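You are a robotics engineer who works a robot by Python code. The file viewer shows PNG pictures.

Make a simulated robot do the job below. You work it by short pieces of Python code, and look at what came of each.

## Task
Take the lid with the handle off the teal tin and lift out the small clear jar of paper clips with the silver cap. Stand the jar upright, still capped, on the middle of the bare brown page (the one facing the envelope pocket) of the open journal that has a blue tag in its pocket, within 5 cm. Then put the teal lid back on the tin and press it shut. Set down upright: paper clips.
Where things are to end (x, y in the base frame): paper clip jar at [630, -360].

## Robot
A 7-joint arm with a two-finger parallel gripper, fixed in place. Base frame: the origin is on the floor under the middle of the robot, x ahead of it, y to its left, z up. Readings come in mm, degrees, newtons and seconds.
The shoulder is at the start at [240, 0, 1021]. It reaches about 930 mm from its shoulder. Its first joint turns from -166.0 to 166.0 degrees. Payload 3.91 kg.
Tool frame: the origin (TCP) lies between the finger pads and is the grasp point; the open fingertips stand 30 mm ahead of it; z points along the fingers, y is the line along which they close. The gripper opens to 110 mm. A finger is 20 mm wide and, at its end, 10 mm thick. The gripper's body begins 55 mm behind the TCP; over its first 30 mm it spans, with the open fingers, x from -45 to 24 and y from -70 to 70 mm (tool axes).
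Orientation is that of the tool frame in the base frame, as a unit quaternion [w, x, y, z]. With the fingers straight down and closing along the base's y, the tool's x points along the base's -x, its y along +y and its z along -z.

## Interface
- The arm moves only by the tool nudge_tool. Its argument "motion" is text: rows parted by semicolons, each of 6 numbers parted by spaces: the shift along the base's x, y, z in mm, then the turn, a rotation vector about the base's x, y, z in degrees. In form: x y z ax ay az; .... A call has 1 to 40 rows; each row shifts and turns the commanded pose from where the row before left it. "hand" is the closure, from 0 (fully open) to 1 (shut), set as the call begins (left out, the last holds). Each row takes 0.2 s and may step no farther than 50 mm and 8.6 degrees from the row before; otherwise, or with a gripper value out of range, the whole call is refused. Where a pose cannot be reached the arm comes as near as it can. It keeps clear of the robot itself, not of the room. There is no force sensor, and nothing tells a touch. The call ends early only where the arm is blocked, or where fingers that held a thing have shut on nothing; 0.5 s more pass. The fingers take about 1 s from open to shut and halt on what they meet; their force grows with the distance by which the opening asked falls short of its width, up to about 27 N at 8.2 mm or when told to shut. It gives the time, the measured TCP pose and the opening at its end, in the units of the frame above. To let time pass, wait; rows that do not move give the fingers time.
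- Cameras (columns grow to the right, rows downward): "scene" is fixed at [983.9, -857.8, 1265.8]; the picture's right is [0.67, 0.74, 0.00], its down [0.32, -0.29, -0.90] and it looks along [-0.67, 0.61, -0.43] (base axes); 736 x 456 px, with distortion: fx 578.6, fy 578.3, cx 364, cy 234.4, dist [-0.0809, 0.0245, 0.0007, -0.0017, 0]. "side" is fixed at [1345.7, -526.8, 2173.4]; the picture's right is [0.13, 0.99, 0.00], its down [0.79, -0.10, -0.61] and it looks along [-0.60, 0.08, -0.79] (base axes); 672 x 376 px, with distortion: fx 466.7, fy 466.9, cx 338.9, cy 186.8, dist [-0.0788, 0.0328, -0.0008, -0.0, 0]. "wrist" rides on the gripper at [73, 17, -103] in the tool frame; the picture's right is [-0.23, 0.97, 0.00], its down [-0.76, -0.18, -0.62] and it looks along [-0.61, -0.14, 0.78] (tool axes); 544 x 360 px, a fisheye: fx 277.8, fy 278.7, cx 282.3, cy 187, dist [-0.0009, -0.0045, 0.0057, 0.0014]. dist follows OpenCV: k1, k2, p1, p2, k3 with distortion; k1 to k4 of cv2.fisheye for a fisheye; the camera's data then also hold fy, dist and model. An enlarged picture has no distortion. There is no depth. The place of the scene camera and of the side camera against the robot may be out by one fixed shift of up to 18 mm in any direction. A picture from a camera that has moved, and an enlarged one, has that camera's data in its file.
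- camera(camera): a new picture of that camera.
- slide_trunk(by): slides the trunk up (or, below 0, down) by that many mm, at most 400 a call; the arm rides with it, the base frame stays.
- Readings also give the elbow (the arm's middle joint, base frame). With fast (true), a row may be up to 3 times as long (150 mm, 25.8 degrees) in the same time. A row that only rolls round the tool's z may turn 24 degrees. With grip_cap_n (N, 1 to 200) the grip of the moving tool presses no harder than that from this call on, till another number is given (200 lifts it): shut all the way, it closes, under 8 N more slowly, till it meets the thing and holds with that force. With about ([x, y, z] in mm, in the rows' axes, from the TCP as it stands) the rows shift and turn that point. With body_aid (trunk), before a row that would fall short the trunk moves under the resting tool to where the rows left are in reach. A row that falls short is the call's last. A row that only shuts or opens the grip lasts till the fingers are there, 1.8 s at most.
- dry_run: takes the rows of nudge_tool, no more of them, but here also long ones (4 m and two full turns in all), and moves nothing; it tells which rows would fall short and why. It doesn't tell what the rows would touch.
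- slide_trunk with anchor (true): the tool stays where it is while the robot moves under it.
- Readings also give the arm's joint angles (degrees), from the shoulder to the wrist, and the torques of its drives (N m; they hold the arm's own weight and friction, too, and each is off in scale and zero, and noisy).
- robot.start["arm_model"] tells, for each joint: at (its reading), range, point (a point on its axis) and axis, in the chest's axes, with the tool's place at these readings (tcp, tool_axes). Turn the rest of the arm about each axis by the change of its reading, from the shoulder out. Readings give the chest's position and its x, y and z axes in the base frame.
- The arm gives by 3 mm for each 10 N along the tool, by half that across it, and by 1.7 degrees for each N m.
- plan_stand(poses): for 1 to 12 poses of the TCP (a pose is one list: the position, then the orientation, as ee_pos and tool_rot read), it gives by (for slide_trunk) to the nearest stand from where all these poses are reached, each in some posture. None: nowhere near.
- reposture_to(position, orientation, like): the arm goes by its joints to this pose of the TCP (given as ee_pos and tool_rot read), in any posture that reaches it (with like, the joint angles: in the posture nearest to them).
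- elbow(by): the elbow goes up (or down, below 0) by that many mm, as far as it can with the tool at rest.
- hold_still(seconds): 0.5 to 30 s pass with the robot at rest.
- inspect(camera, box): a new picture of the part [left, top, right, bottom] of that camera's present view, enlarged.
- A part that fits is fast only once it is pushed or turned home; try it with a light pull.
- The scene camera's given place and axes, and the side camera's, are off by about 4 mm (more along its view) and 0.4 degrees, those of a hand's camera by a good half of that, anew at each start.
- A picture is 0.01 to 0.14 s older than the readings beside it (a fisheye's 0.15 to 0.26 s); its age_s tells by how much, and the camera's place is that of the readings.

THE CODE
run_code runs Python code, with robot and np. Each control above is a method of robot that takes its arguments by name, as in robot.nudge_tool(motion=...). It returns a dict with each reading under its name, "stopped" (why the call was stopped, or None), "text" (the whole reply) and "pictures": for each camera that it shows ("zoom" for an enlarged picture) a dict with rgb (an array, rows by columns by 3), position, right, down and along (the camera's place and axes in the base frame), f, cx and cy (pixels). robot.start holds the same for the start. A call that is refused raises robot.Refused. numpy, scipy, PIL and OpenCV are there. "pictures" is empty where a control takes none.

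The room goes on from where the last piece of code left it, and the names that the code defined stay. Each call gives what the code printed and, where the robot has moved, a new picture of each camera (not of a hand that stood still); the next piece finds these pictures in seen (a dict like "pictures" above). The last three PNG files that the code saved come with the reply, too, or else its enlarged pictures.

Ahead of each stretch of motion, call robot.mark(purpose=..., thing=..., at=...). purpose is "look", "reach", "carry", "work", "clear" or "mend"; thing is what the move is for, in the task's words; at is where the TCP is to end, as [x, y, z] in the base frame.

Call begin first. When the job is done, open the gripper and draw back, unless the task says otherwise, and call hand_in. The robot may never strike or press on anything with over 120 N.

Request:
begin()

```text
The code runs in /workdir/runs/start0.
time: 0.0
ee_pos: [85.3, -321.2, 1068.0]
tool_rot: [0.0, 0.0, 1.0, -0.001]
opening: 110.4
joint angles: [48.1, 114.8, 62.5, 116.7, 55.0, 100.7, 5.7]
joint torques: [-0.72, 10.87, -7.1, -3.31, -0.17, -0.13, -0.02]
elbow: [430.0, -256.0, 1185.3]
trunk travel left (down, up): [-536.0, 146.0]
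chest position: [139.1, -0.3, 1019.9]
chest axes: [[1.0, 0.0, 0.0], [0.0, 1.0, 0.0], [0.0, 0.0, 1.0]]
at 0 s; pictures: scene, wrist, side
```

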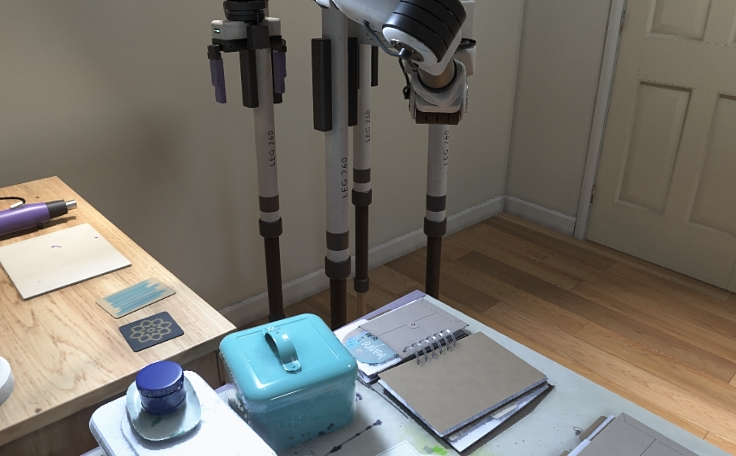

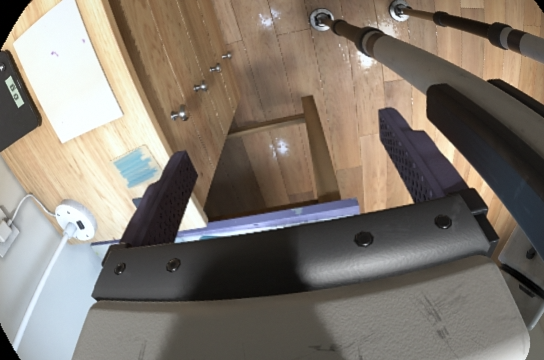

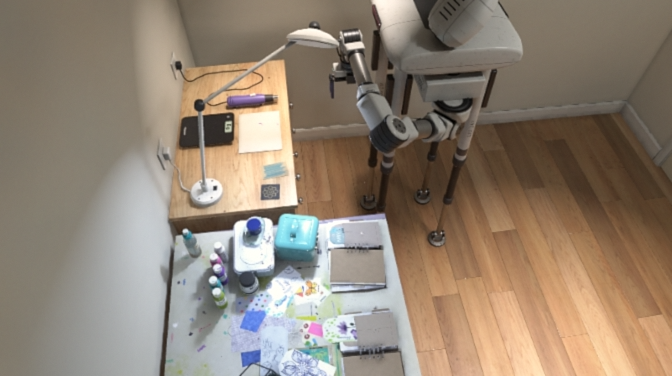

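```python
print(robot.start.keys())
print(robot.start['arm_model'])
for k,v in robot.start['pictures'].items():
    print(k,{a:b for a,b in v.items() if a!='rgb'})
r1=robot.inspect(camera='scene',box=[200,290,400,456])
r2=robot.inspect(camera='side',box=[220,190,410,310])
r3=robot.inspect(camera='side',box=[150,190,420,376])
for r in (r1,r2,r3):
    z=r['pictures']['zoom'];print(z['rgb'].shape,{a:b for a,b in z.items() if a!='rgb'})
```

```text
dict_keys(['stopped', 'text', 'time', 'ee_pos', 'tool_rot', 'opening', 'joint angles', 'joint torques', 'elbow', 'trunk travel left (down, up)', 'chest position', 'chest axes', 'pictures', 'arm_model'])
{'at': [48.08, 114.85, 62.45, 116.65, 54.98, 100.75, 5.69], 'range': [[-164.0, 164.0], [-66.0, 124.0], [-147.0, 147.0], [2.0, 147.0], [-164.0, 164.0], [-115.0, 115.0], [-172.0, 172.0]], 'point': [[100.0, 0.0, 100.0], [100.0, 0.0, 0.0], [165.5, -72.9, 45.4], [290.4, -258.9, 166.1], [184.4, -298.5, 207.5], [-54.9, -322.3, 253.1], [-54.9, -322.3, 183.1]], 'axis': [[0.0, 0.0, -1.0], [-0.7441, -0.6681, 0.0], [0.6063, -0.6752, 0.4202], [-0.0952, -0.5862, -0.8046], [-0.9776, -0.0973, 0.1866], [0.0991, -0.9951, 0.0], [-0.0001, 0.0, -1.0]], 'slides': [False, False, False, False, False, False, False], 'tcp': [-54.9, -322.3, 48.1], 'tool_axes': [[-1.0, 0.0001, 0.0001], [0.0001, 1.0, 0.0], [-0.0001, 0.0, -1.0]]}
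scene {'position': array([ 983.9, -857.8, 1265.8]), 'right': array([0.671 , 0.7415, 0.    ]), 'down': array([ 0.3195, -0.2891, -0.9024]), 'along': array([-0.6691,  0.6055, -0.4309]), 'f': 578.6, 'cx': 364.0, 'cy': 234.4, 'fy': 578.3, 'dist': array([-0.0809,  0.0245,  0.0007, -0.0017,  0.    ]), 'model': 'radial', 'age_s': 0.016}
wrist {'position': array([  12.9, -305.1, 1171.6]), 'right': array([ 2.273e-01,  9.738e-01, -9.000e-04]), 'down': array([ 0.762 , -0.1774,  0.6228]), 'along': array([ 0.6064, -0.1422, -0.7823]), 'f': 277.8, 'cx': 282.3, 'cy': 187.0, 'fy': 278.7, 'dist': array([-0.0009, -0.0045,  0.0057,  0.0014]), 'model': 'fisheye', 'age_s': 0.211}
side {'position': array([1345.7, -526.8, 2173.4]), 'right': array([0.1304, 0.9915, 0.    ]), 'down': array([ 0.7855, -0.1033, -0.6102]), 'along': array([-0.605 ,  0.0795, -0.7922]), 'f': 466.7, 'cx': 338.9, 'cy': 186.8, 'fy': 466.9, 'dist': array([-0.0788,  0.0328, -0.0008, -0.    ,  0.    ]), 'model': 'radial', 'age_s': 0.024}
(454, 736, 3) {'position': array([ 983.9, -857.8, 1265.8]), 'right': array([0.671 , 0.7415, 0.    ]), 'down': array([ 0.3195, -0.2891, -0.9024]), 'along': array([-0.6691,  0.6055, -0.4309]), 'f': 1550.9, 'cx': 541.8, 'cy': -149.4, 'age_s': 0.016}
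(378, 672, 3) {'position': array([1345.7, -526.8, 2173.4]), 'right': array([0.1304, 0.9915, 0.    ]), 'down': array([ 0.7855, -0.1033, -0.6102]), 'along': array([-0.605 ,  0.0795, -0.7922]), 'f': 1452.2, 'cx': 411.3, 'cy': -10.0, 'age_s': 0.024}
(378, 672, 3) {'position': array([1345.7, -526.8, 2173.4]), 'right': array([0.1304, 0.9915, 0.    ]), 'down': array([ 0.7855, -0.1033, -0.6102]), 'along': array([-0.605 ,  0.0795, -0.7922]), 'f': 924.3, 'cx': 446.0, 'cy': -6.4, 'age_s': 0.024}
at 0 s; pictures: 002_zoom.png, 003_zoom.png, 004_zoom.png
```

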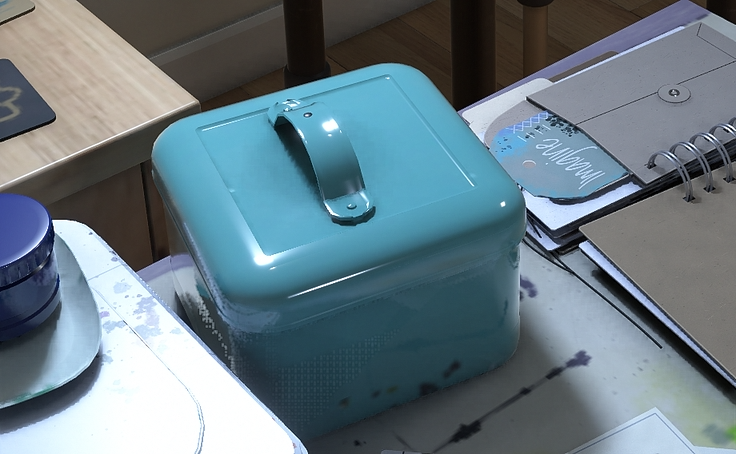

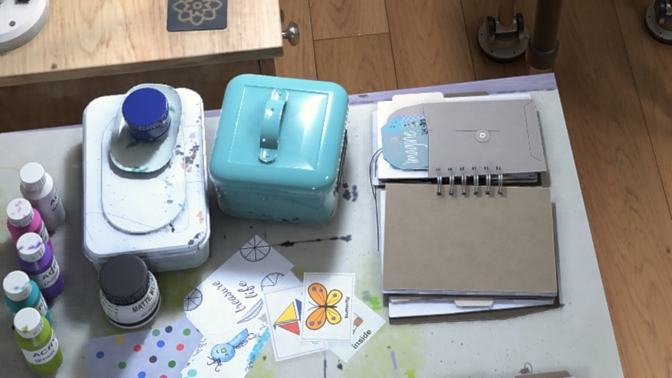

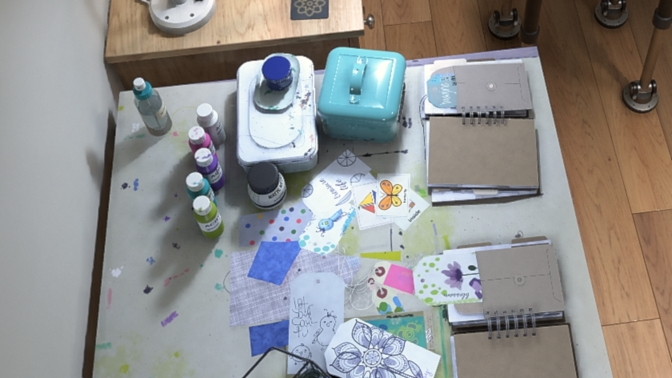

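```python
import cv2
from PIL import Image, ImageDraw
from scipy.spatial.transform import Rotation as R
def ray(p,u,v):
    f=p['f'];fy=p.get('fy',f)
    if 'dist' in p and p['dist'] is not None:
        K=np.array([[f,0,p['cx']],[0,fy,p['cy']],[0,0,1.]])
        pt=np.array([[[u,v]]],float)
        if p.get('model')=='fisheye':
            x,y=cv2.fisheye.undistortPoints(pt,K,np.array(p['dist'],float))[0,0]
        else:
            x,y=cv2.undistortPoints(pt,K,np.array(p['dist'],float))[0,0]
    else:
        x,y=(u-p['cx'])/f,(v-p['cy'])/fy
    d=x*np.array(p['right'])+y*np.array(p['down'])+np.array(p['along'])
    return np.array(p['position'],float),d/np.linalg.norm(d)
def proj(p,P):
    P=np.atleast_2d(np.array(P,float))-p['position']
    c=np.stack([P@p['right'],P@p['down'],P@p['along']],1)
    f=p['f'];fy=p.get('fy',f)
    K=np.array([[f,0,p['cx']],[0,fy,p['cy']],[0,0,1.]])
    if 'dist' in p and p['dist'] is not None:
        if p.get('model')=='fisheye':
            return cv2.fisheye.projectPoints(c[None],np.zeros(3),np.zeros(3),K,np.array(p['dist'],float))[0][0]
        return cv2.projectPoints(c,np.zeros(3),np.zeros(3),K,np.array(p['dist'],float))[0][:,0]
    return np.stack([f*c[:,0]/c[:,2]+p['cx'],fy*c[:,1]/c[:,2]+p['cy']],1)
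def tri(*rays):
    A=np.zeros((3,3));b=np.zeros(3)
    for o,d in rays:
        M=np.eye(3)-np.outer(d,d);A+=M;b+=M@o
    P=np.linalg.solve(A,b)
    return P,[round(float(np.linalg.norm(np.cross(P-o,d))),1) for o,d in rays]
def onz(p,u,v,z):
    o,d=ray(p,u,v);return o+d*(z-o[2])/d[2]
np.set_printoptions(precision=1,suppress=True)
def Z(cam,box): return robot.inspect(camera=cam,box=box)['pictures']['zoom']
zs=Z('scene',[220,310,360,400]); zd=Z('side',[245,205,350,268]); zs2=Z('scene',[330,285,570,456]);
for z in (zs,zd,zs2): print(z['rgb'].shape,z['f'])
```

```text
(454, 736, 3) 2872.5
(378, 672, 3) 2775.4
(454, 736, 3) 1495.0
at 0 s; pictures: 005_zoom.png, 006_zoom.png, 007_zoom.png
```

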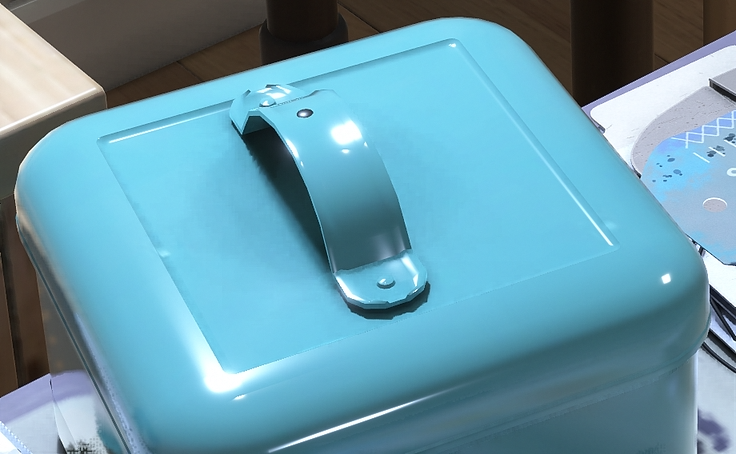

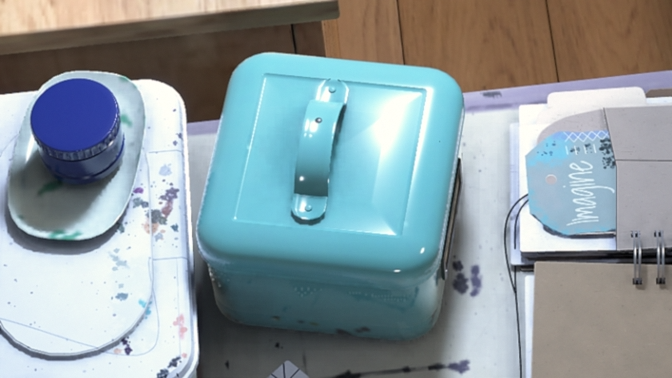

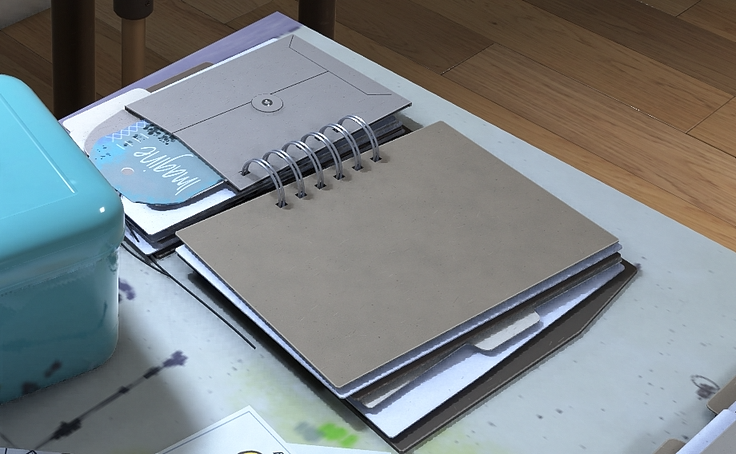

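```python
pairs={'rivet near':((386,283),(308,208)),'rivet far':((266,103),(332,89)),'panel FL':((98,138),(264,74)),'panel FR':((455,39),(427,89)),'panel NR':((620,246),(402,236)),'panel NL':((225,375),(234,219)),
'strap near L':((333,272),(294,193)),'strap near R':((411,250),(328,197))}
for k,(a,b) in pairs.items(): print(k,*tri(ray(zs,*a),ray(zd,*b)))
zd2=Z('side',[305,210,415,300])
zs3=Z('scene',[250,315,320,385])
zd3=Z('side',[275,212,320,252])
```

```text
rivet near [ 543.8 -571.5  857.5] [4.9, 4.9]
rivet far [ 466.6 -552.3  856.7] [4.8, 4.8]
panel FL [ 450.1 -589.8  855.3] [4.7, 4.7]
panel FR [ 472.8 -499.   854.9] [5.0, 5.0]
panel NR [ 567.1 -522.3  855.6] [4.7, 4.7]
panel NL [ 542.  -612.7  853. ] [4.2, 4.2]
strap near L [ 533.3 -578.5  857.9] [4.7, 4.7]
strap near R [ 538.  -560.2  857.3] [4.7, 4.7]
at 0 s; pictures: 008_zoom.png, 009_zoom.png, 010_zoom.png
```

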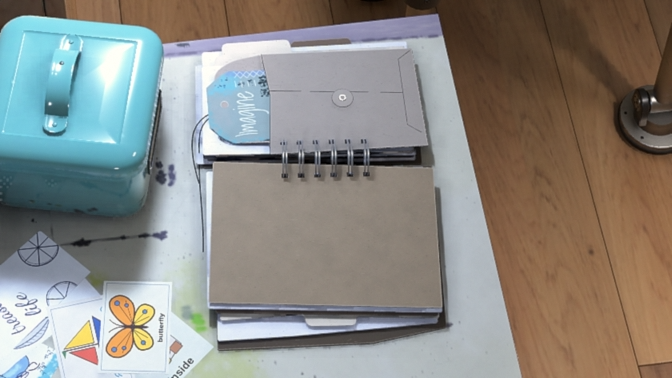

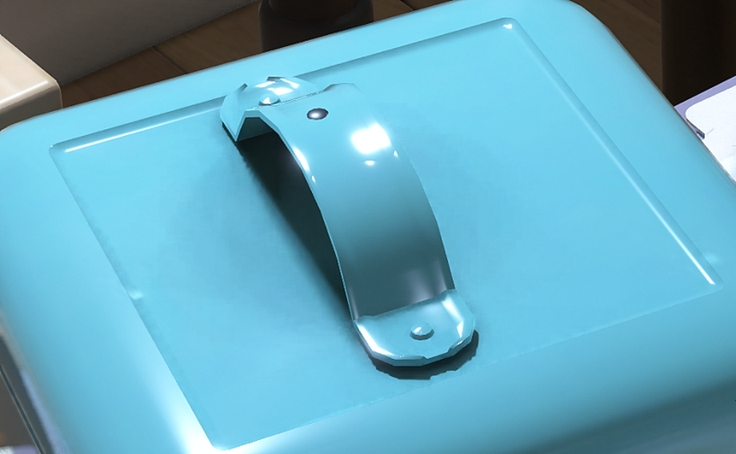

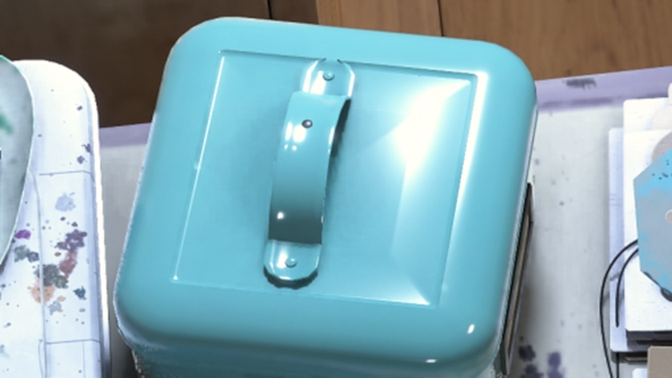

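```python
pp={'page FL':((176,232),(213,161)),'page FR':((441,121),(432,167)),'page NR':((620,240),(442,307)),'page NL':((338,388),(209,303)),'button':((267,102),(342,97)),'table corner':((277,11),(438,13))}
for k,(a,b) in pp.items(): print(k,*tri(ray(zs2,*a),ray(zd2,*b)))
z1=r1['pictures']['zoom']
print('paint',*tri(ray(z1,582,358),ray(zd2,162,234)))
print('dot',*tri(ray(zs3,317,114),ray(zd3,307,124)))
zf=Z('scene',[190,10,310,125]); zg=Z('side',[315,40,385,110]); 
for z in (zf,zg):
    print(proj(z,[[85.3,-321.2-60,1038],[85.3,-321.2+60,1038],[85.3,-321.2,1068]]))
Image.fromarray(robot.start['pictures']['wrist']['rgb']).resize((1088,720),Image.LANCZOS).save('w.png')
Image.fromarray(zf['rgb']).save('a.png');Image.fromarray(zg['rgb']).save('b.png')
```

```text
page FL [ 552.  -448.4  785.3] [5.4, 5.4]
page FR [ 580.3 -272.4  783.9] [5.5, 5.5]
page NR [ 703.4 -288.9  784.8] [4.9, 4.9]
page NL [ 676.2 -467.6  785.6] [4.3, 4.3]
button [ 506.1 -334.4  787. ] [5.3, 5.3]
table corner [ 421.2 -234.9  768.8] [5.6, 5.6]
paint [ 605.3 -496.7  771.7] [5.2, 5.2]
dot [ 498.  -560.9  874.1] [4.8, 4.8]
[[251.  383.2]
 [474.6 344.5]
 [361.1 297.5]]
[[246.6 323.3]
 [422.3 307.7]
 [335.6 281.3]]
at 0 s; pictures: w.png, a.png, b.png
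```

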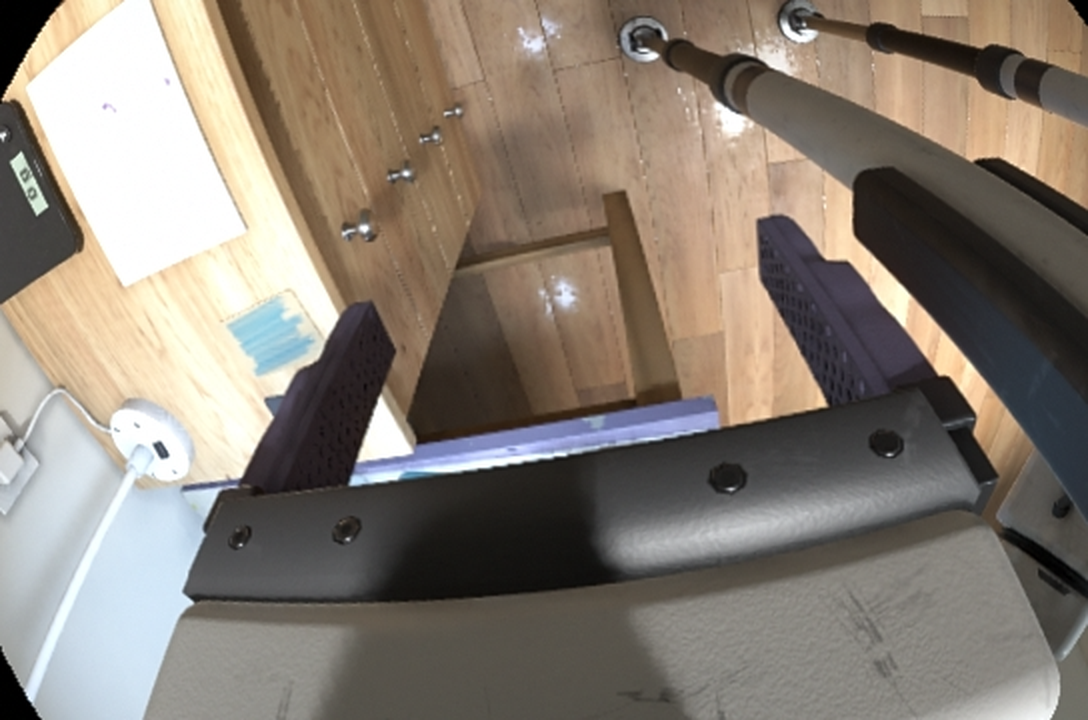

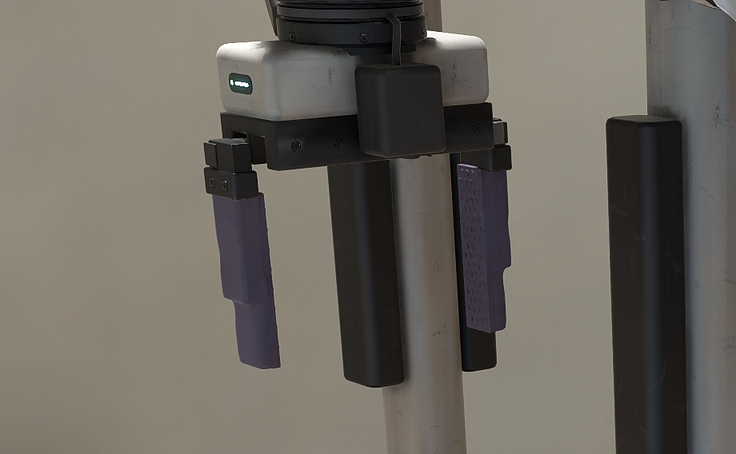

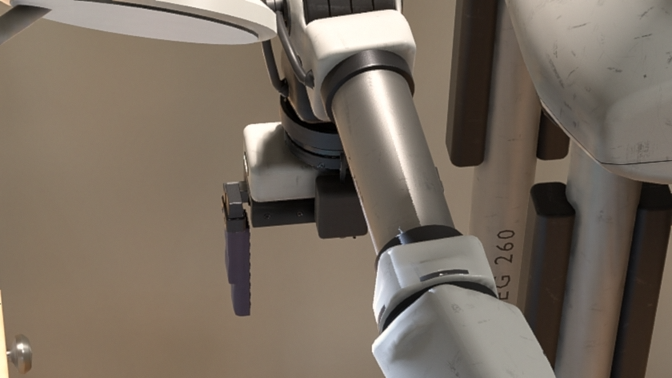

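```python
S0=robot.start['pictures']
for z in (1100,1200,1300,1400): print(z,'head',onz(S0['side'],312,38,z),'neck',onz(S0['side'],288,45,z),'elbow',onz(S0['side'],200,105,z))
print('lamp base',tri(ray(S0['side'],204,187),ray(S0['wrist'],70,229)))
print('paper',tri(ray(S0['scene'],131,264),ray(S0['side'],282,149),ray(S0['wrist'],123,115.5)))
zt=Z('side',[225,200,410,376]); zl=Z('side',[170,10,380,210])
# ortho
def ortho(p,z,x0,x1,y0,y1,s=1.5,name='o.png',grid=50):
    xs=np.arange(x0,x1,1/s);ys=np.arange(y0,y1,1/s)
    X,Y=np.meshgrid(xs,ys,indexing='ij')
    uv=proj(p,np.stack([X.ravel(),Y.ravel(),np.full(X.size,z)],1)).reshape(*X.shape,2).astype(np.float32)
    im=Image.fromarray(cv2.remap(p['rgb'],uv[...,0],uv[...,1],cv2.INTER_CUBIC))
    d=ImageDraw.Draw(im)
    for x in range(int(np.ceil(x0/grid)*grid),int(x1),grid):
        d.text((2,(x-x0)*s),str(x),fill=(255,0,0))
        for y in range(int(np.ceil(y0/grid)*grid),int(y1),grid):
            u,v=(y-y0)*s,(x-x0)*s; d.line([u-3,v,u+3,v],fill=(255,0,0));d.line([u,v-3,u,v+3],fill=(255,0,0))
    for y in range(int(np.ceil(y0/grid)*grid),int(y1),grid): d.text(((y-y0)*s,2),str(y),fill=(255,0,0))
    if name: im.save(name)
    return im
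ortho(zt,771,380,950,-850,-220)
Image.fromarray(zl['rgb']).save('a.png')
zp=Z('side',[255,255,345,325]);Image.fromarray(zp['rgb']).save('b.png')
```

```text
1100 head [-210.9 -427.7 1100. ] neck [-178.1 -523.  1100. ] elbow [ 117.8 -840.4 1100. ]
1200 head [ -65.9 -436.9 1200. ] neck [ -36.1 -523.3 1200. ] elbow [ 232.2 -811.2 1200. ]
1300 head [  79.2 -446.1 1300. ] neck [ 105.8 -523.7 1300. ] elbow [ 346.6 -782.  1300. ]
1400 head [ 224.2 -455.4 1400. ] neck [ 247.8 -524.1 1400. ] elbow [ 461.  -752.8 1400. ]
lamp base (array([ 275.5, -871.6,  843.9]), [7.6, 7.6])
paper (array([  96.8, -583.3,  811. ]), [3.0, 6.6, 3.6])
at 0 s; pictures: o.png, a.png, b.png
```

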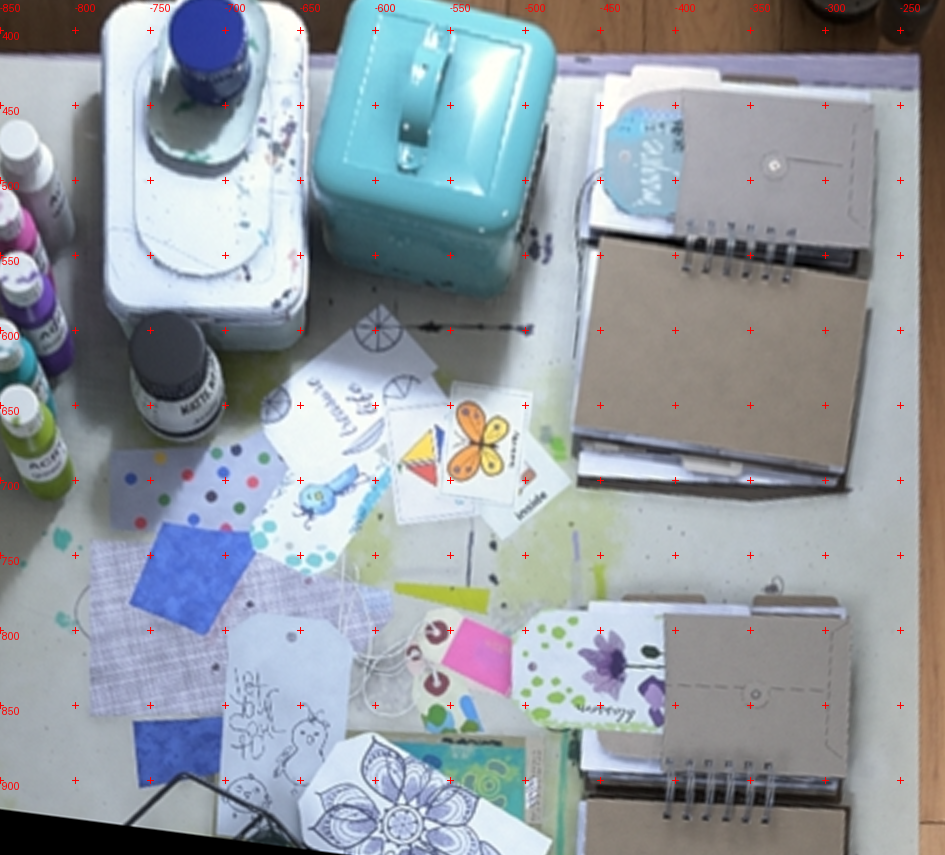

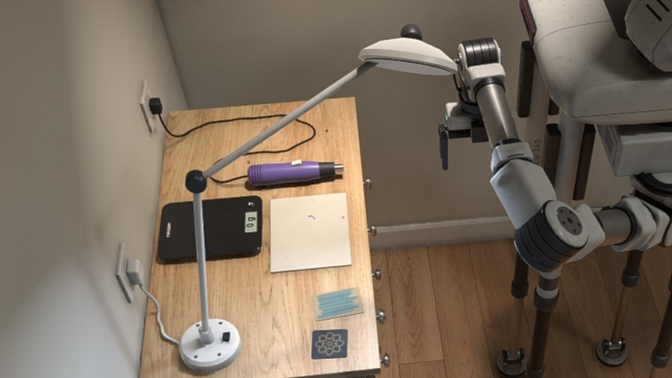

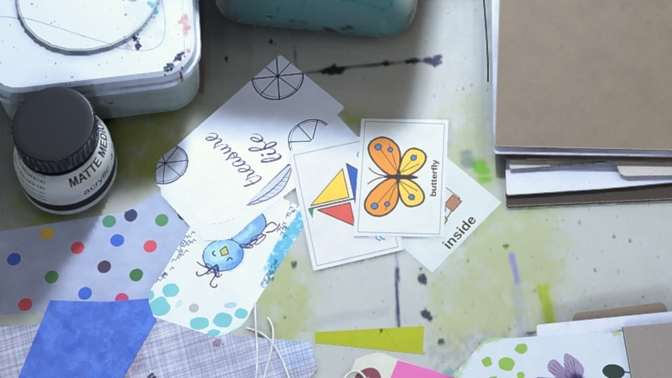

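```python
from scipy.interpolate import PchipInterpolator, CubicSpline
def path_rows(pts,yaws=None,vmax=40,n=None,ease=True):
    pts=np.array(pts,float)
    yaws=np.zeros(len(pts)) if yaws is None else np.array(yaws,float)
    t=np.r_[0,np.cumsum(np.linalg.norm(np.diff(pts,axis=0),axis=1))]
    sp=PchipInterpolator(t,np.c_[pts,yaws])
    tt=np.linspace(0,t[-1],600);Q=sp(tt)
    w=np.maximum(np.linalg.norm(np.diff(Q[:,:3],axis=0),axis=1),np.abs(np.diff(Q[:,3]))*vmax/8)
    s=np.r_[0,np.cumsum(w)]
    if n is None: n=int(np.ceil(s[-1]/vmax))+(2 if ease else 0)
    v=np.ones(n)
    if ease and n>=4: v[0]=v[-1]=.33;v[1]=v[-2]=.67
    ss=np.r_[0,np.cumsum(v)]/v.sum()*s[-1]
    P=np.stack([np.interp(ss,s,Q[:,i]) for i in range(4)],1)
    D=np.diff(np.round(P,2),axis=0)
    return [[d[0],d[1],d[2],0,0,d[3]] for d in D]
def txt(rows): return '; '.join(' '.join('%.2f'%x for x in r) for r in rows)
def Rm(q): return R.from_quat([q[1],q[2],q[3],q[0]])
R0=Rm([0,0,1,0])
def show(r):
    print('stopped',r['stopped'],'t',r['time'],'pos',r['ee_pos'],'rot',np.round((Rm(r['tool_rot'])*R0.inv()).as_rotvec(degrees=True),2).tolist(),'open',r['opening'])
    print(' q',r['joint angles'],'tau',r['joint torques'],'elbow',r['elbow'],'chest',r['chest position'])
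def quat(yaw):
    q=(R.from_euler('z',yaw,degrees=True)*R0).as_quat();return [q[3],q[0],q[1],q[2]]
for uv in [(437,238),(423,196),(369,200)]: print(onz(S0['side'],*uv,10))
rows=path_rows([[85.3,-321.2,1068],[190,-330,1005],[330,-415,985],[506,-556,955]],[0,0,-5,-14],vmax=45)
print(txt(rows))
print(robot.dry_run(motion=txt(rows))['text'])
print(robot.plan_stand(poses=[[506,-556,890]+quat(-14),[506,-556,820]+quat(-14),[695,-565,830]+quat(-14),[695,-565,950]+quat(-14),[630,-360,830]+quat(-14)])['text'])
```

```text
[110.  171.7  10. ]
[-176.5  163.4   10. ]
[-189.4 -151.2   10. ]
11.17 -0.13 -8.83 0.00 0.00 0.00; 23.02 -1.00 -17.47 0.00 0.00 0.00; 36.22 -3.24 -23.17 0.00 0.00 0.00; 39.98 -5.44 -14.84 0.00 0.00 -0.02; 39.31 -15.90 -6.97 0.00 0.00 -0.79; 35.76 -23.70 -4.43 0.00 0.00 -1.43; 34.21 -26.02 -3.88 0.00 0.00 -1.62; 34.74 -25.12 -4.92 0.00 0.00 -1.55; 34.72 -25.02 -5.54 0.00 0.00 -1.55; 34.04 -25.93 -5.61 0.00 0.00 -1.63; 33.30 -26.85 -5.69 0.00 0.00 -1.72; 32.53 -27.77 -5.78 0.00 0.00 -1.81; 21.33 -19.11 -3.92 0.00 0.00 -1.25; 10.37 -9.57 -1.95 0.00 0.00 -0.63
every row is in reach
by: None
at 0 s; pictures: scene, wrist, side
```

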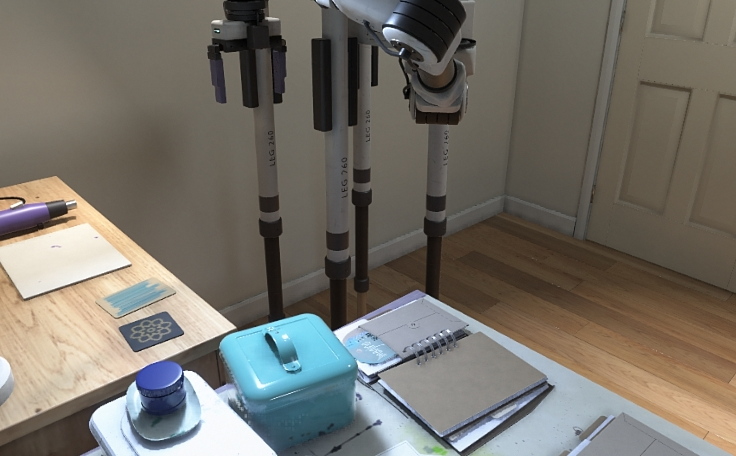

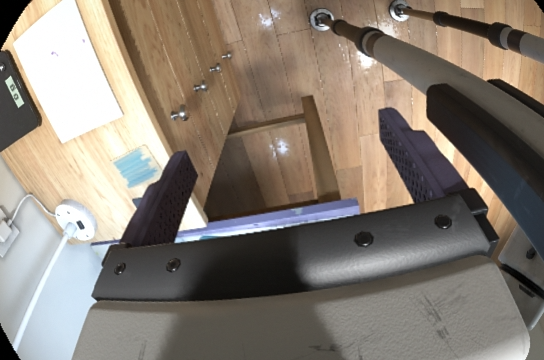

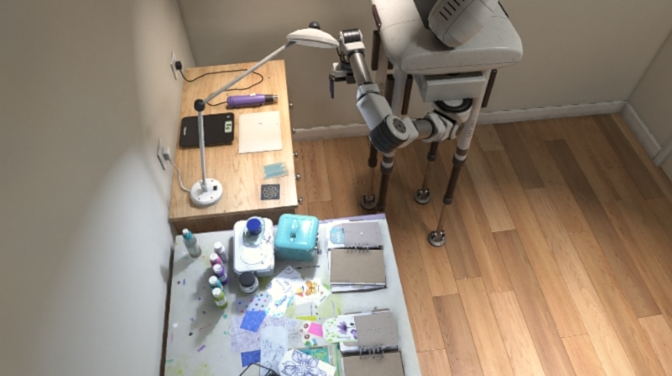

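```python
def rsq(c,hx,hy,r,yaw,z,n=8):
    P=[]
    for i,(sx,sy) in enumerate([(1,1),(-1,1),(-1,-1),(1,-1)]):
        for a in np.linspace(i*90,i*90+90,n):
            P.append([sx*(hx-r)+r*np.cos(np.radians(a)),sy*(hy-r)+r*np.sin(np.radians(a)),0])
    P.append(P[0]);P=R.from_euler('z',yaw,degrees=True).apply(P)
    return P+[c[0],c[1],z]
def overlay(p,curves,name,s=1):
    im=Image.fromarray(p['rgb']);im=im.resize((im.width*s,im.height*s),Image.LANCZOS);d=ImageDraw.Draw(im)
    cols=[(255,0,0),(255,255,0),(0,255,0),(255,0,255),(255,128,0),(0,0,255)]
    for i,c in enumerate(curves):
        uv=(proj(p,c)+.5)*s-.5
        if len(uv)==1: d.ellipse([uv[0,0]-2,uv[0,1]-2,uv[0,0]+2,uv[0,1]+2],outline=cols[i%6])
        else: d.line([tuple(x) for x in uv],fill=cols[i%6])
    im.save(name)
def shifted(p,P,uv):
    o,d=ray(p,*uv);e=(P-o)-d*((P-o)@d);return e
Pn=np.array([543.8,-571.5,857.5])
es=shifted(zs,Pn,(386,283));ed=shifted(zd,Pn,(308,208));print(es,ed)
def sh(p,e): q=dict(p);q['position']=p['position']+e;return q
c=[508,-556]
cv=[rsq(c,48,47,1,-14,855),rsq(c,66,66,20,-14,842),rsq(c,66,66,20,-14,826),rsq(c,64,64,20,-14,771)]
overlay(sh(z1,es),cv,'a.png',2);overlay(sh(zd,ed),cv,'b.png',2)
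for p in ([670,-548],[675,-555],[665,-560],[680,-560]):
    print(p,robot.plan_stand(poses=[[506,-556,890]+quat(-14),p+[830]+quat(-14),p+[920]+quat(-14)])['text'])
```

```text
[-3.6 -2.2  2.3] [ 3.6  2.3 -2.3]
[670, -548] by: None
[675, -555] by: None
[665, -560] by: None
[680, -560] by: None
at 0 s; pictures: scene, wrist, side, a.png, b.png
```

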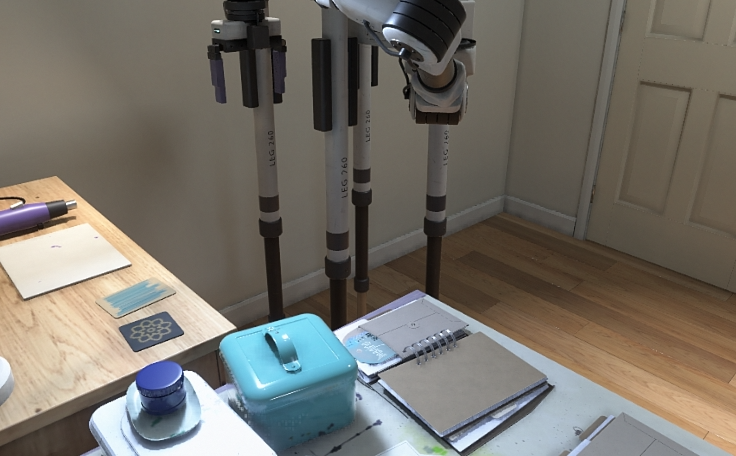

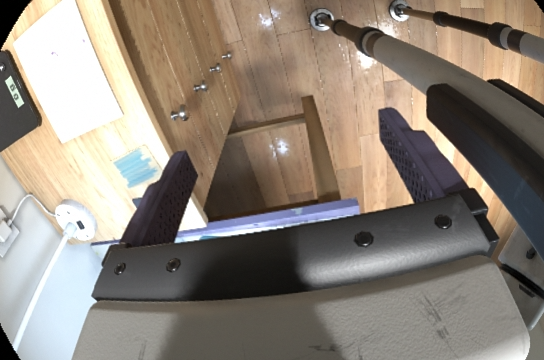

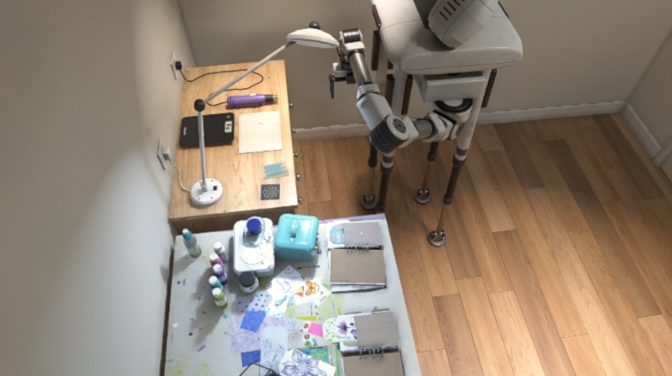

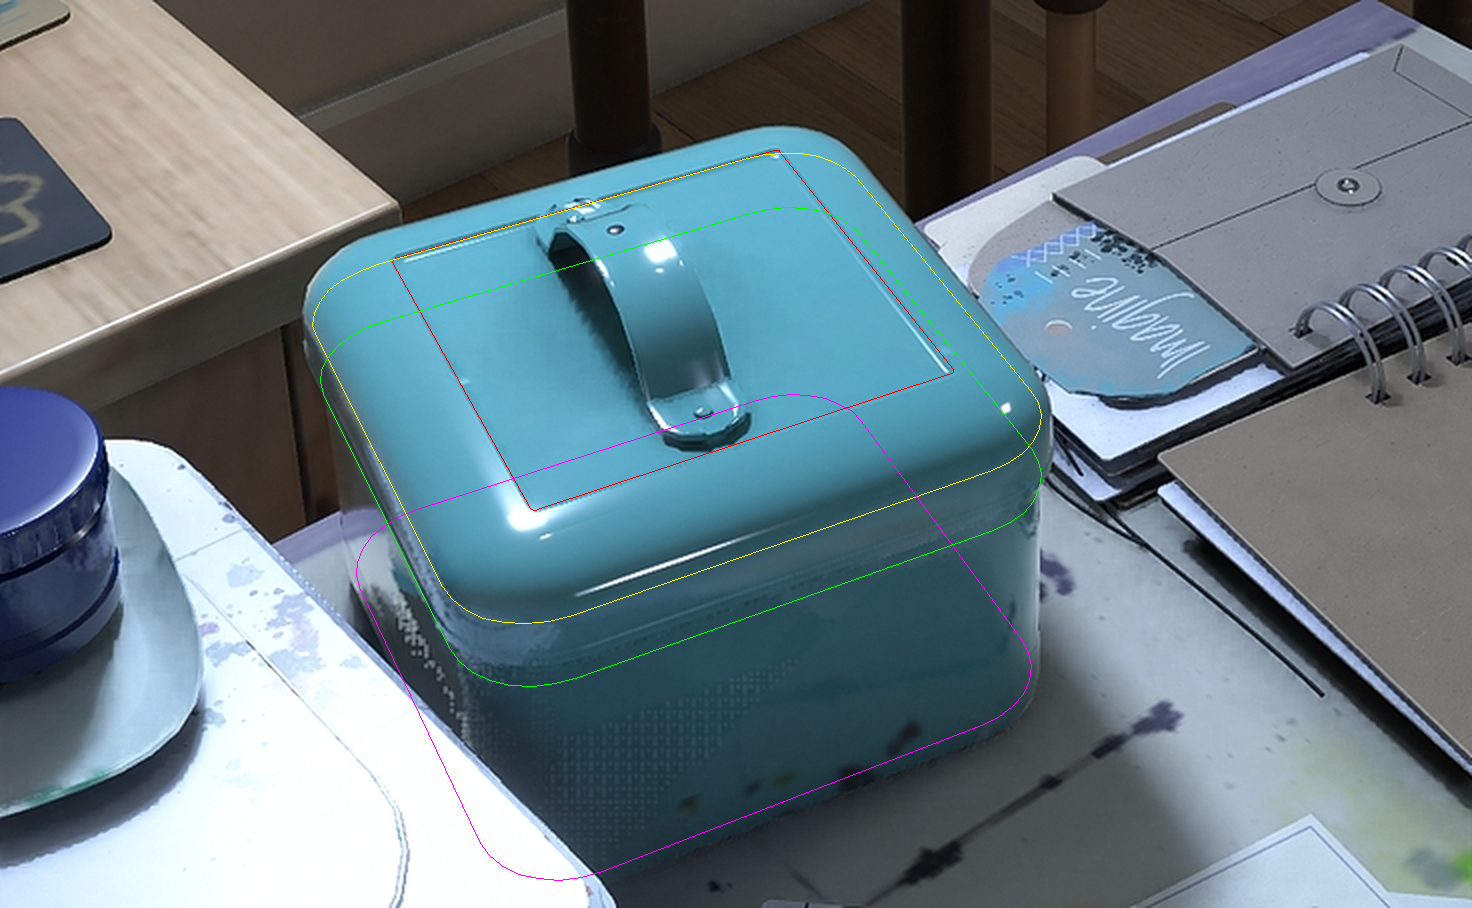

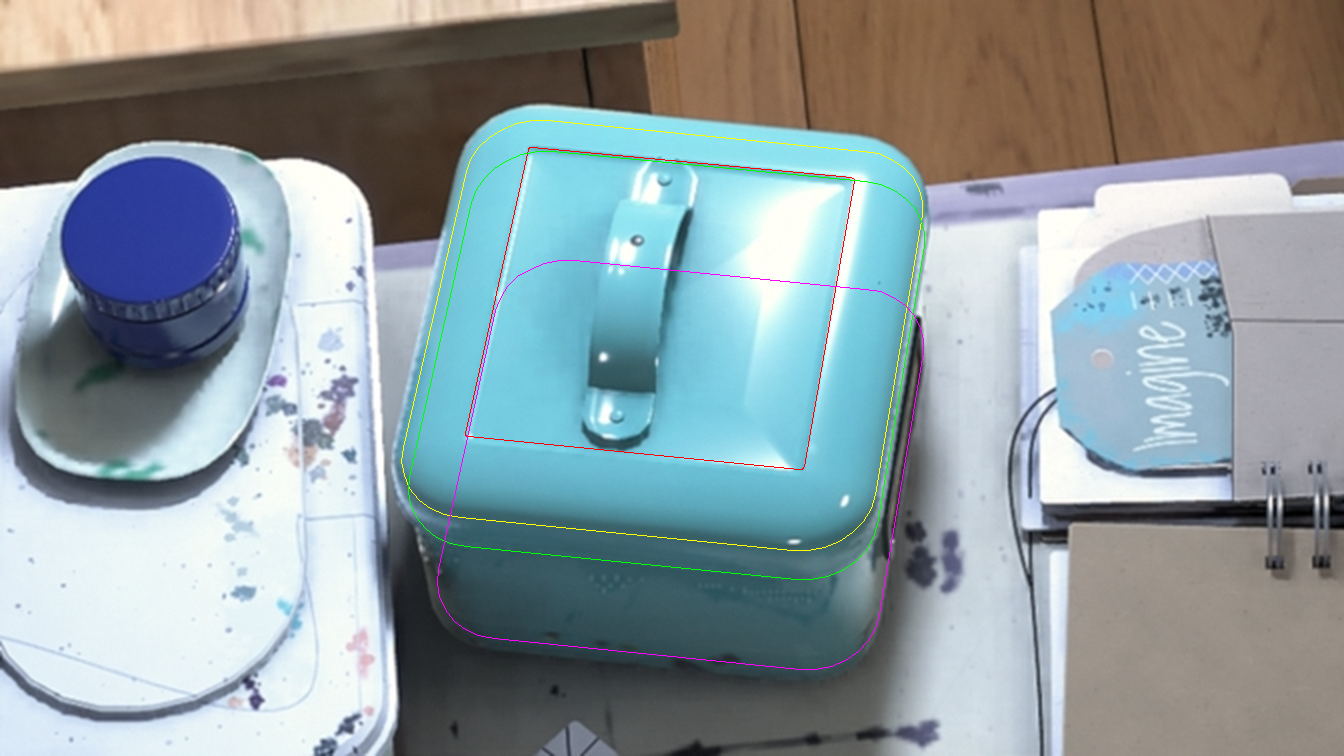

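```python
base=[[506-85.3,-560+321.2,890-1068,0,0,-14]]
for p in ([670,-548],[660,-545],[680,-560],[300,-690],[300,-650],[630,-360]):
    rr=rows+[[0,-4,-65,0,0,0],[0,0,30,0,0,0],[p[0]-506,p[1]+560,0,0,0,0],[0,0,-90,0,0,0]]
    print(p,robot.dry_run(motion=txt(rr))['text'])
def quat2(yaw,pitch):
    q=(R.from_euler('z',yaw,degrees=True)*R.from_euler('y',-pitch,degrees=True)*R0).as_quat();return [q[3],q[0],q[1],q[2]]
for pitch in (0,5,10,15,20):
  for p in ([506,-556],[670,-555],[680,-570]):
    print(pitch,p,robot.plan_stand(poses=[p+[830]+quat2(-14,pitch),p+[910]+quat2(-14,pitch)])['text'])
```

```text
[670, -548] every row is in reach
[660, -545] every row is in reach
[680, -560] every row is in reach
[300, -690] every row is in reach
[300, -650] every row is in reach
[630, -360] every row is in reach
0 [506, -556] by: 0.0
0 [670, -555] by: None
0 [680, -570] by: None
5 [506, -556] by: 0.0
5 [670, -555] by: None
5 [680, -570] by: None
10 [506, -556] by: 0.0
10 [670, -555] by: 0.0
10 [680, -570] by: None
15 [506, -556] by: 0.0
15 [670, -555] by: 0.0
15 [680, -570] by: 0.0
20 [506, -556] by: 0.0
20 [670, -555] by: 0.0
20 [680, -570] by: 0.0
at 0 s; pictures: scene, wrist, side
```

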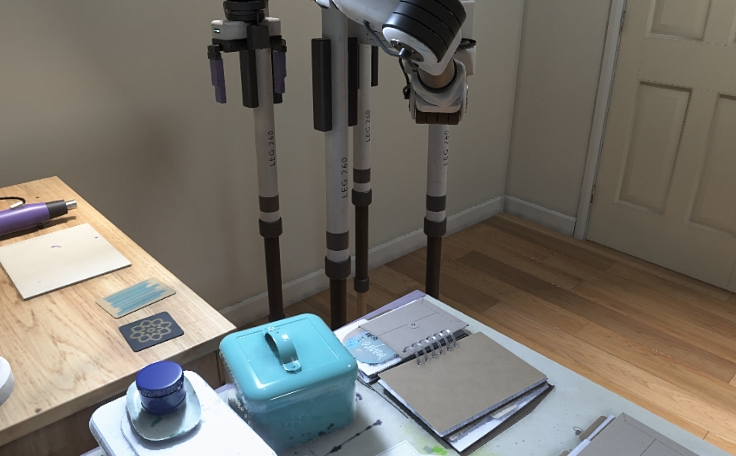

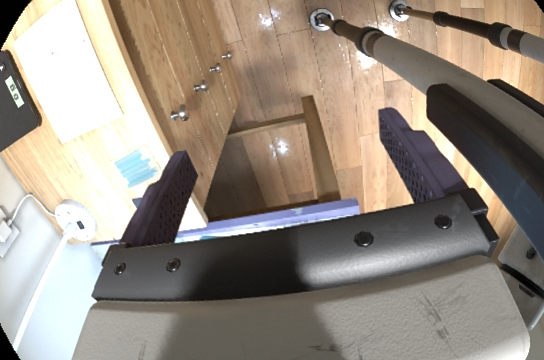

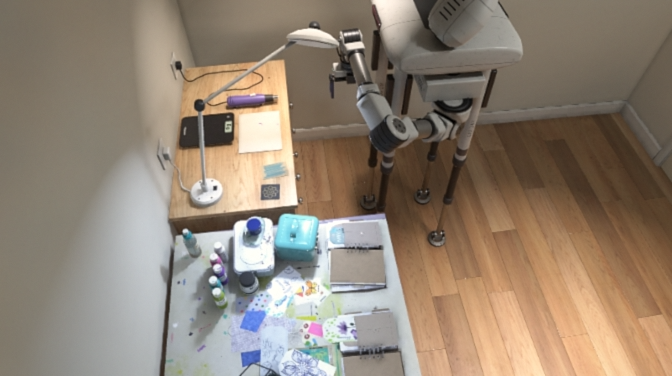

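```python
cmd=np.array([85.3,-321.2,1068.]);cyaw=0.
LOG=[]
def go(pts,yaws=None,hand=None,vmax=40,n=None,ease=True,pre=0,post=0,**kw):
    global cmd,cyaw,last
    pts=[list(cmd)]+[list(p) for p in pts]
    ys=[cyaw]+(list(yaws) if yaws is not None else [cyaw]*(len(pts)-1))
    rows=[[0]*6]*pre+path_rows(pts,ys,vmax,n,ease)+[[0]*6]*post
    a=dict(motion=txt(rows),**kw)
    if hand is not None: a['hand']=hand
    r=robot.nudge_tool(**a)
    cmd=np.array(pts[-1],float);cyaw=ys[-1];last=r;LOG.append(r);show(r)
    return r
robot.mark(purpose='reach',thing='lid with the handle',at=[504,-560,950])
r=go([[190,-330,1003],[330,-415,985],[504,-560,950]],[0,-5,-14],hand=0.55,vmax=45)
print(r['pictures'].keys())
```

```text
stopped None t 3.5 pos [504.5, -561.7, 949.3] rot [0.11, 0.11, -13.67] open 50.0
 q [29.8, 101.0, 84.4, 68.4, 81.8, 99.3, 94.3] tau [-1.21, 19.53, -7.95, -0.02, -0.09, -0.22, -0.06] elbow [530.6, -205.3, 1092.8] chest [139.1, -0.3, 1019.8]
dict_keys([])
at 3 s; pictures: scene, wrist, side
```

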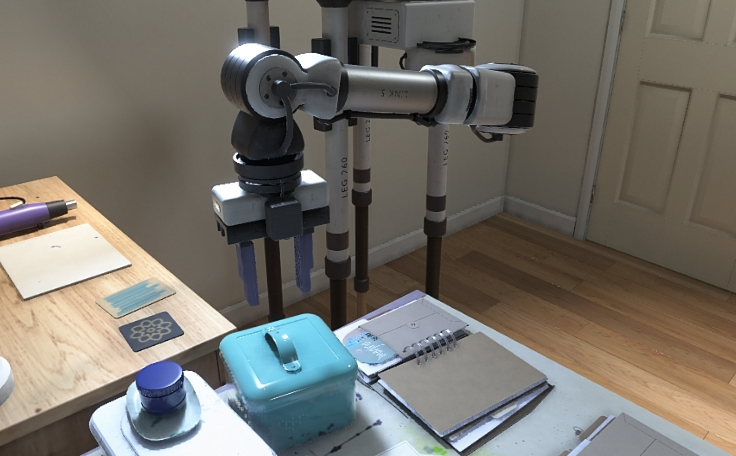

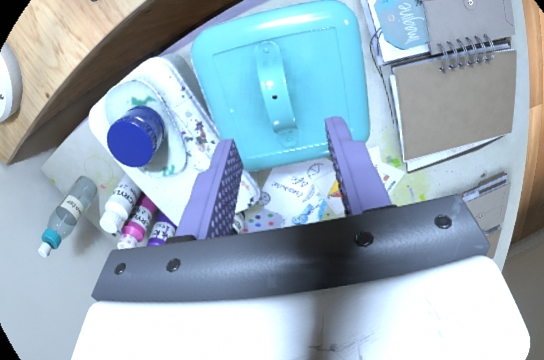

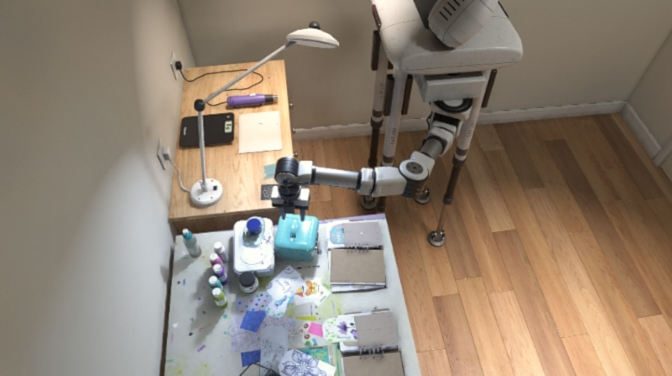

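```python
W1=seen['wrist'];print(W1['position'])
rr=robot.inspect(camera='wrist',box=[180,0,390,180]);w1=rr['pictures']['zoom'];print(rr['text'])
s1=Z('scene',[215,255,365,385]);d1=Z('side',[265,195,325,250])
def tool(r,P): return np.array(r['ee_pos'])+Rm(r['tool_rot']).apply(P)
def tips(r):
    o=r['opening']/2
    return [tool(r,[[10,s*o,30],[10,s*(o+10),30],[-10,s*(o+10),30],[-10,s*o,30],[10,s*o,30]]) for s in (-1,1)]
H1=last
for p,n in ((w1,'a.png'),(s1,'b.png'),(d1,'c.png')):
    overlay(p,tips(last)+[rsq(c,48,47,1,-14,855),np.array([[543.8,-571.5,857.5]]),np.array([[466.6,-552.3,856.7]])],n,2)
```

```text
[ 439.3 -526.5 1051.6]
2.05 times; it has an f, cx and cy of its own
at 3 s; pictures: a.png, b.png, c.png
```

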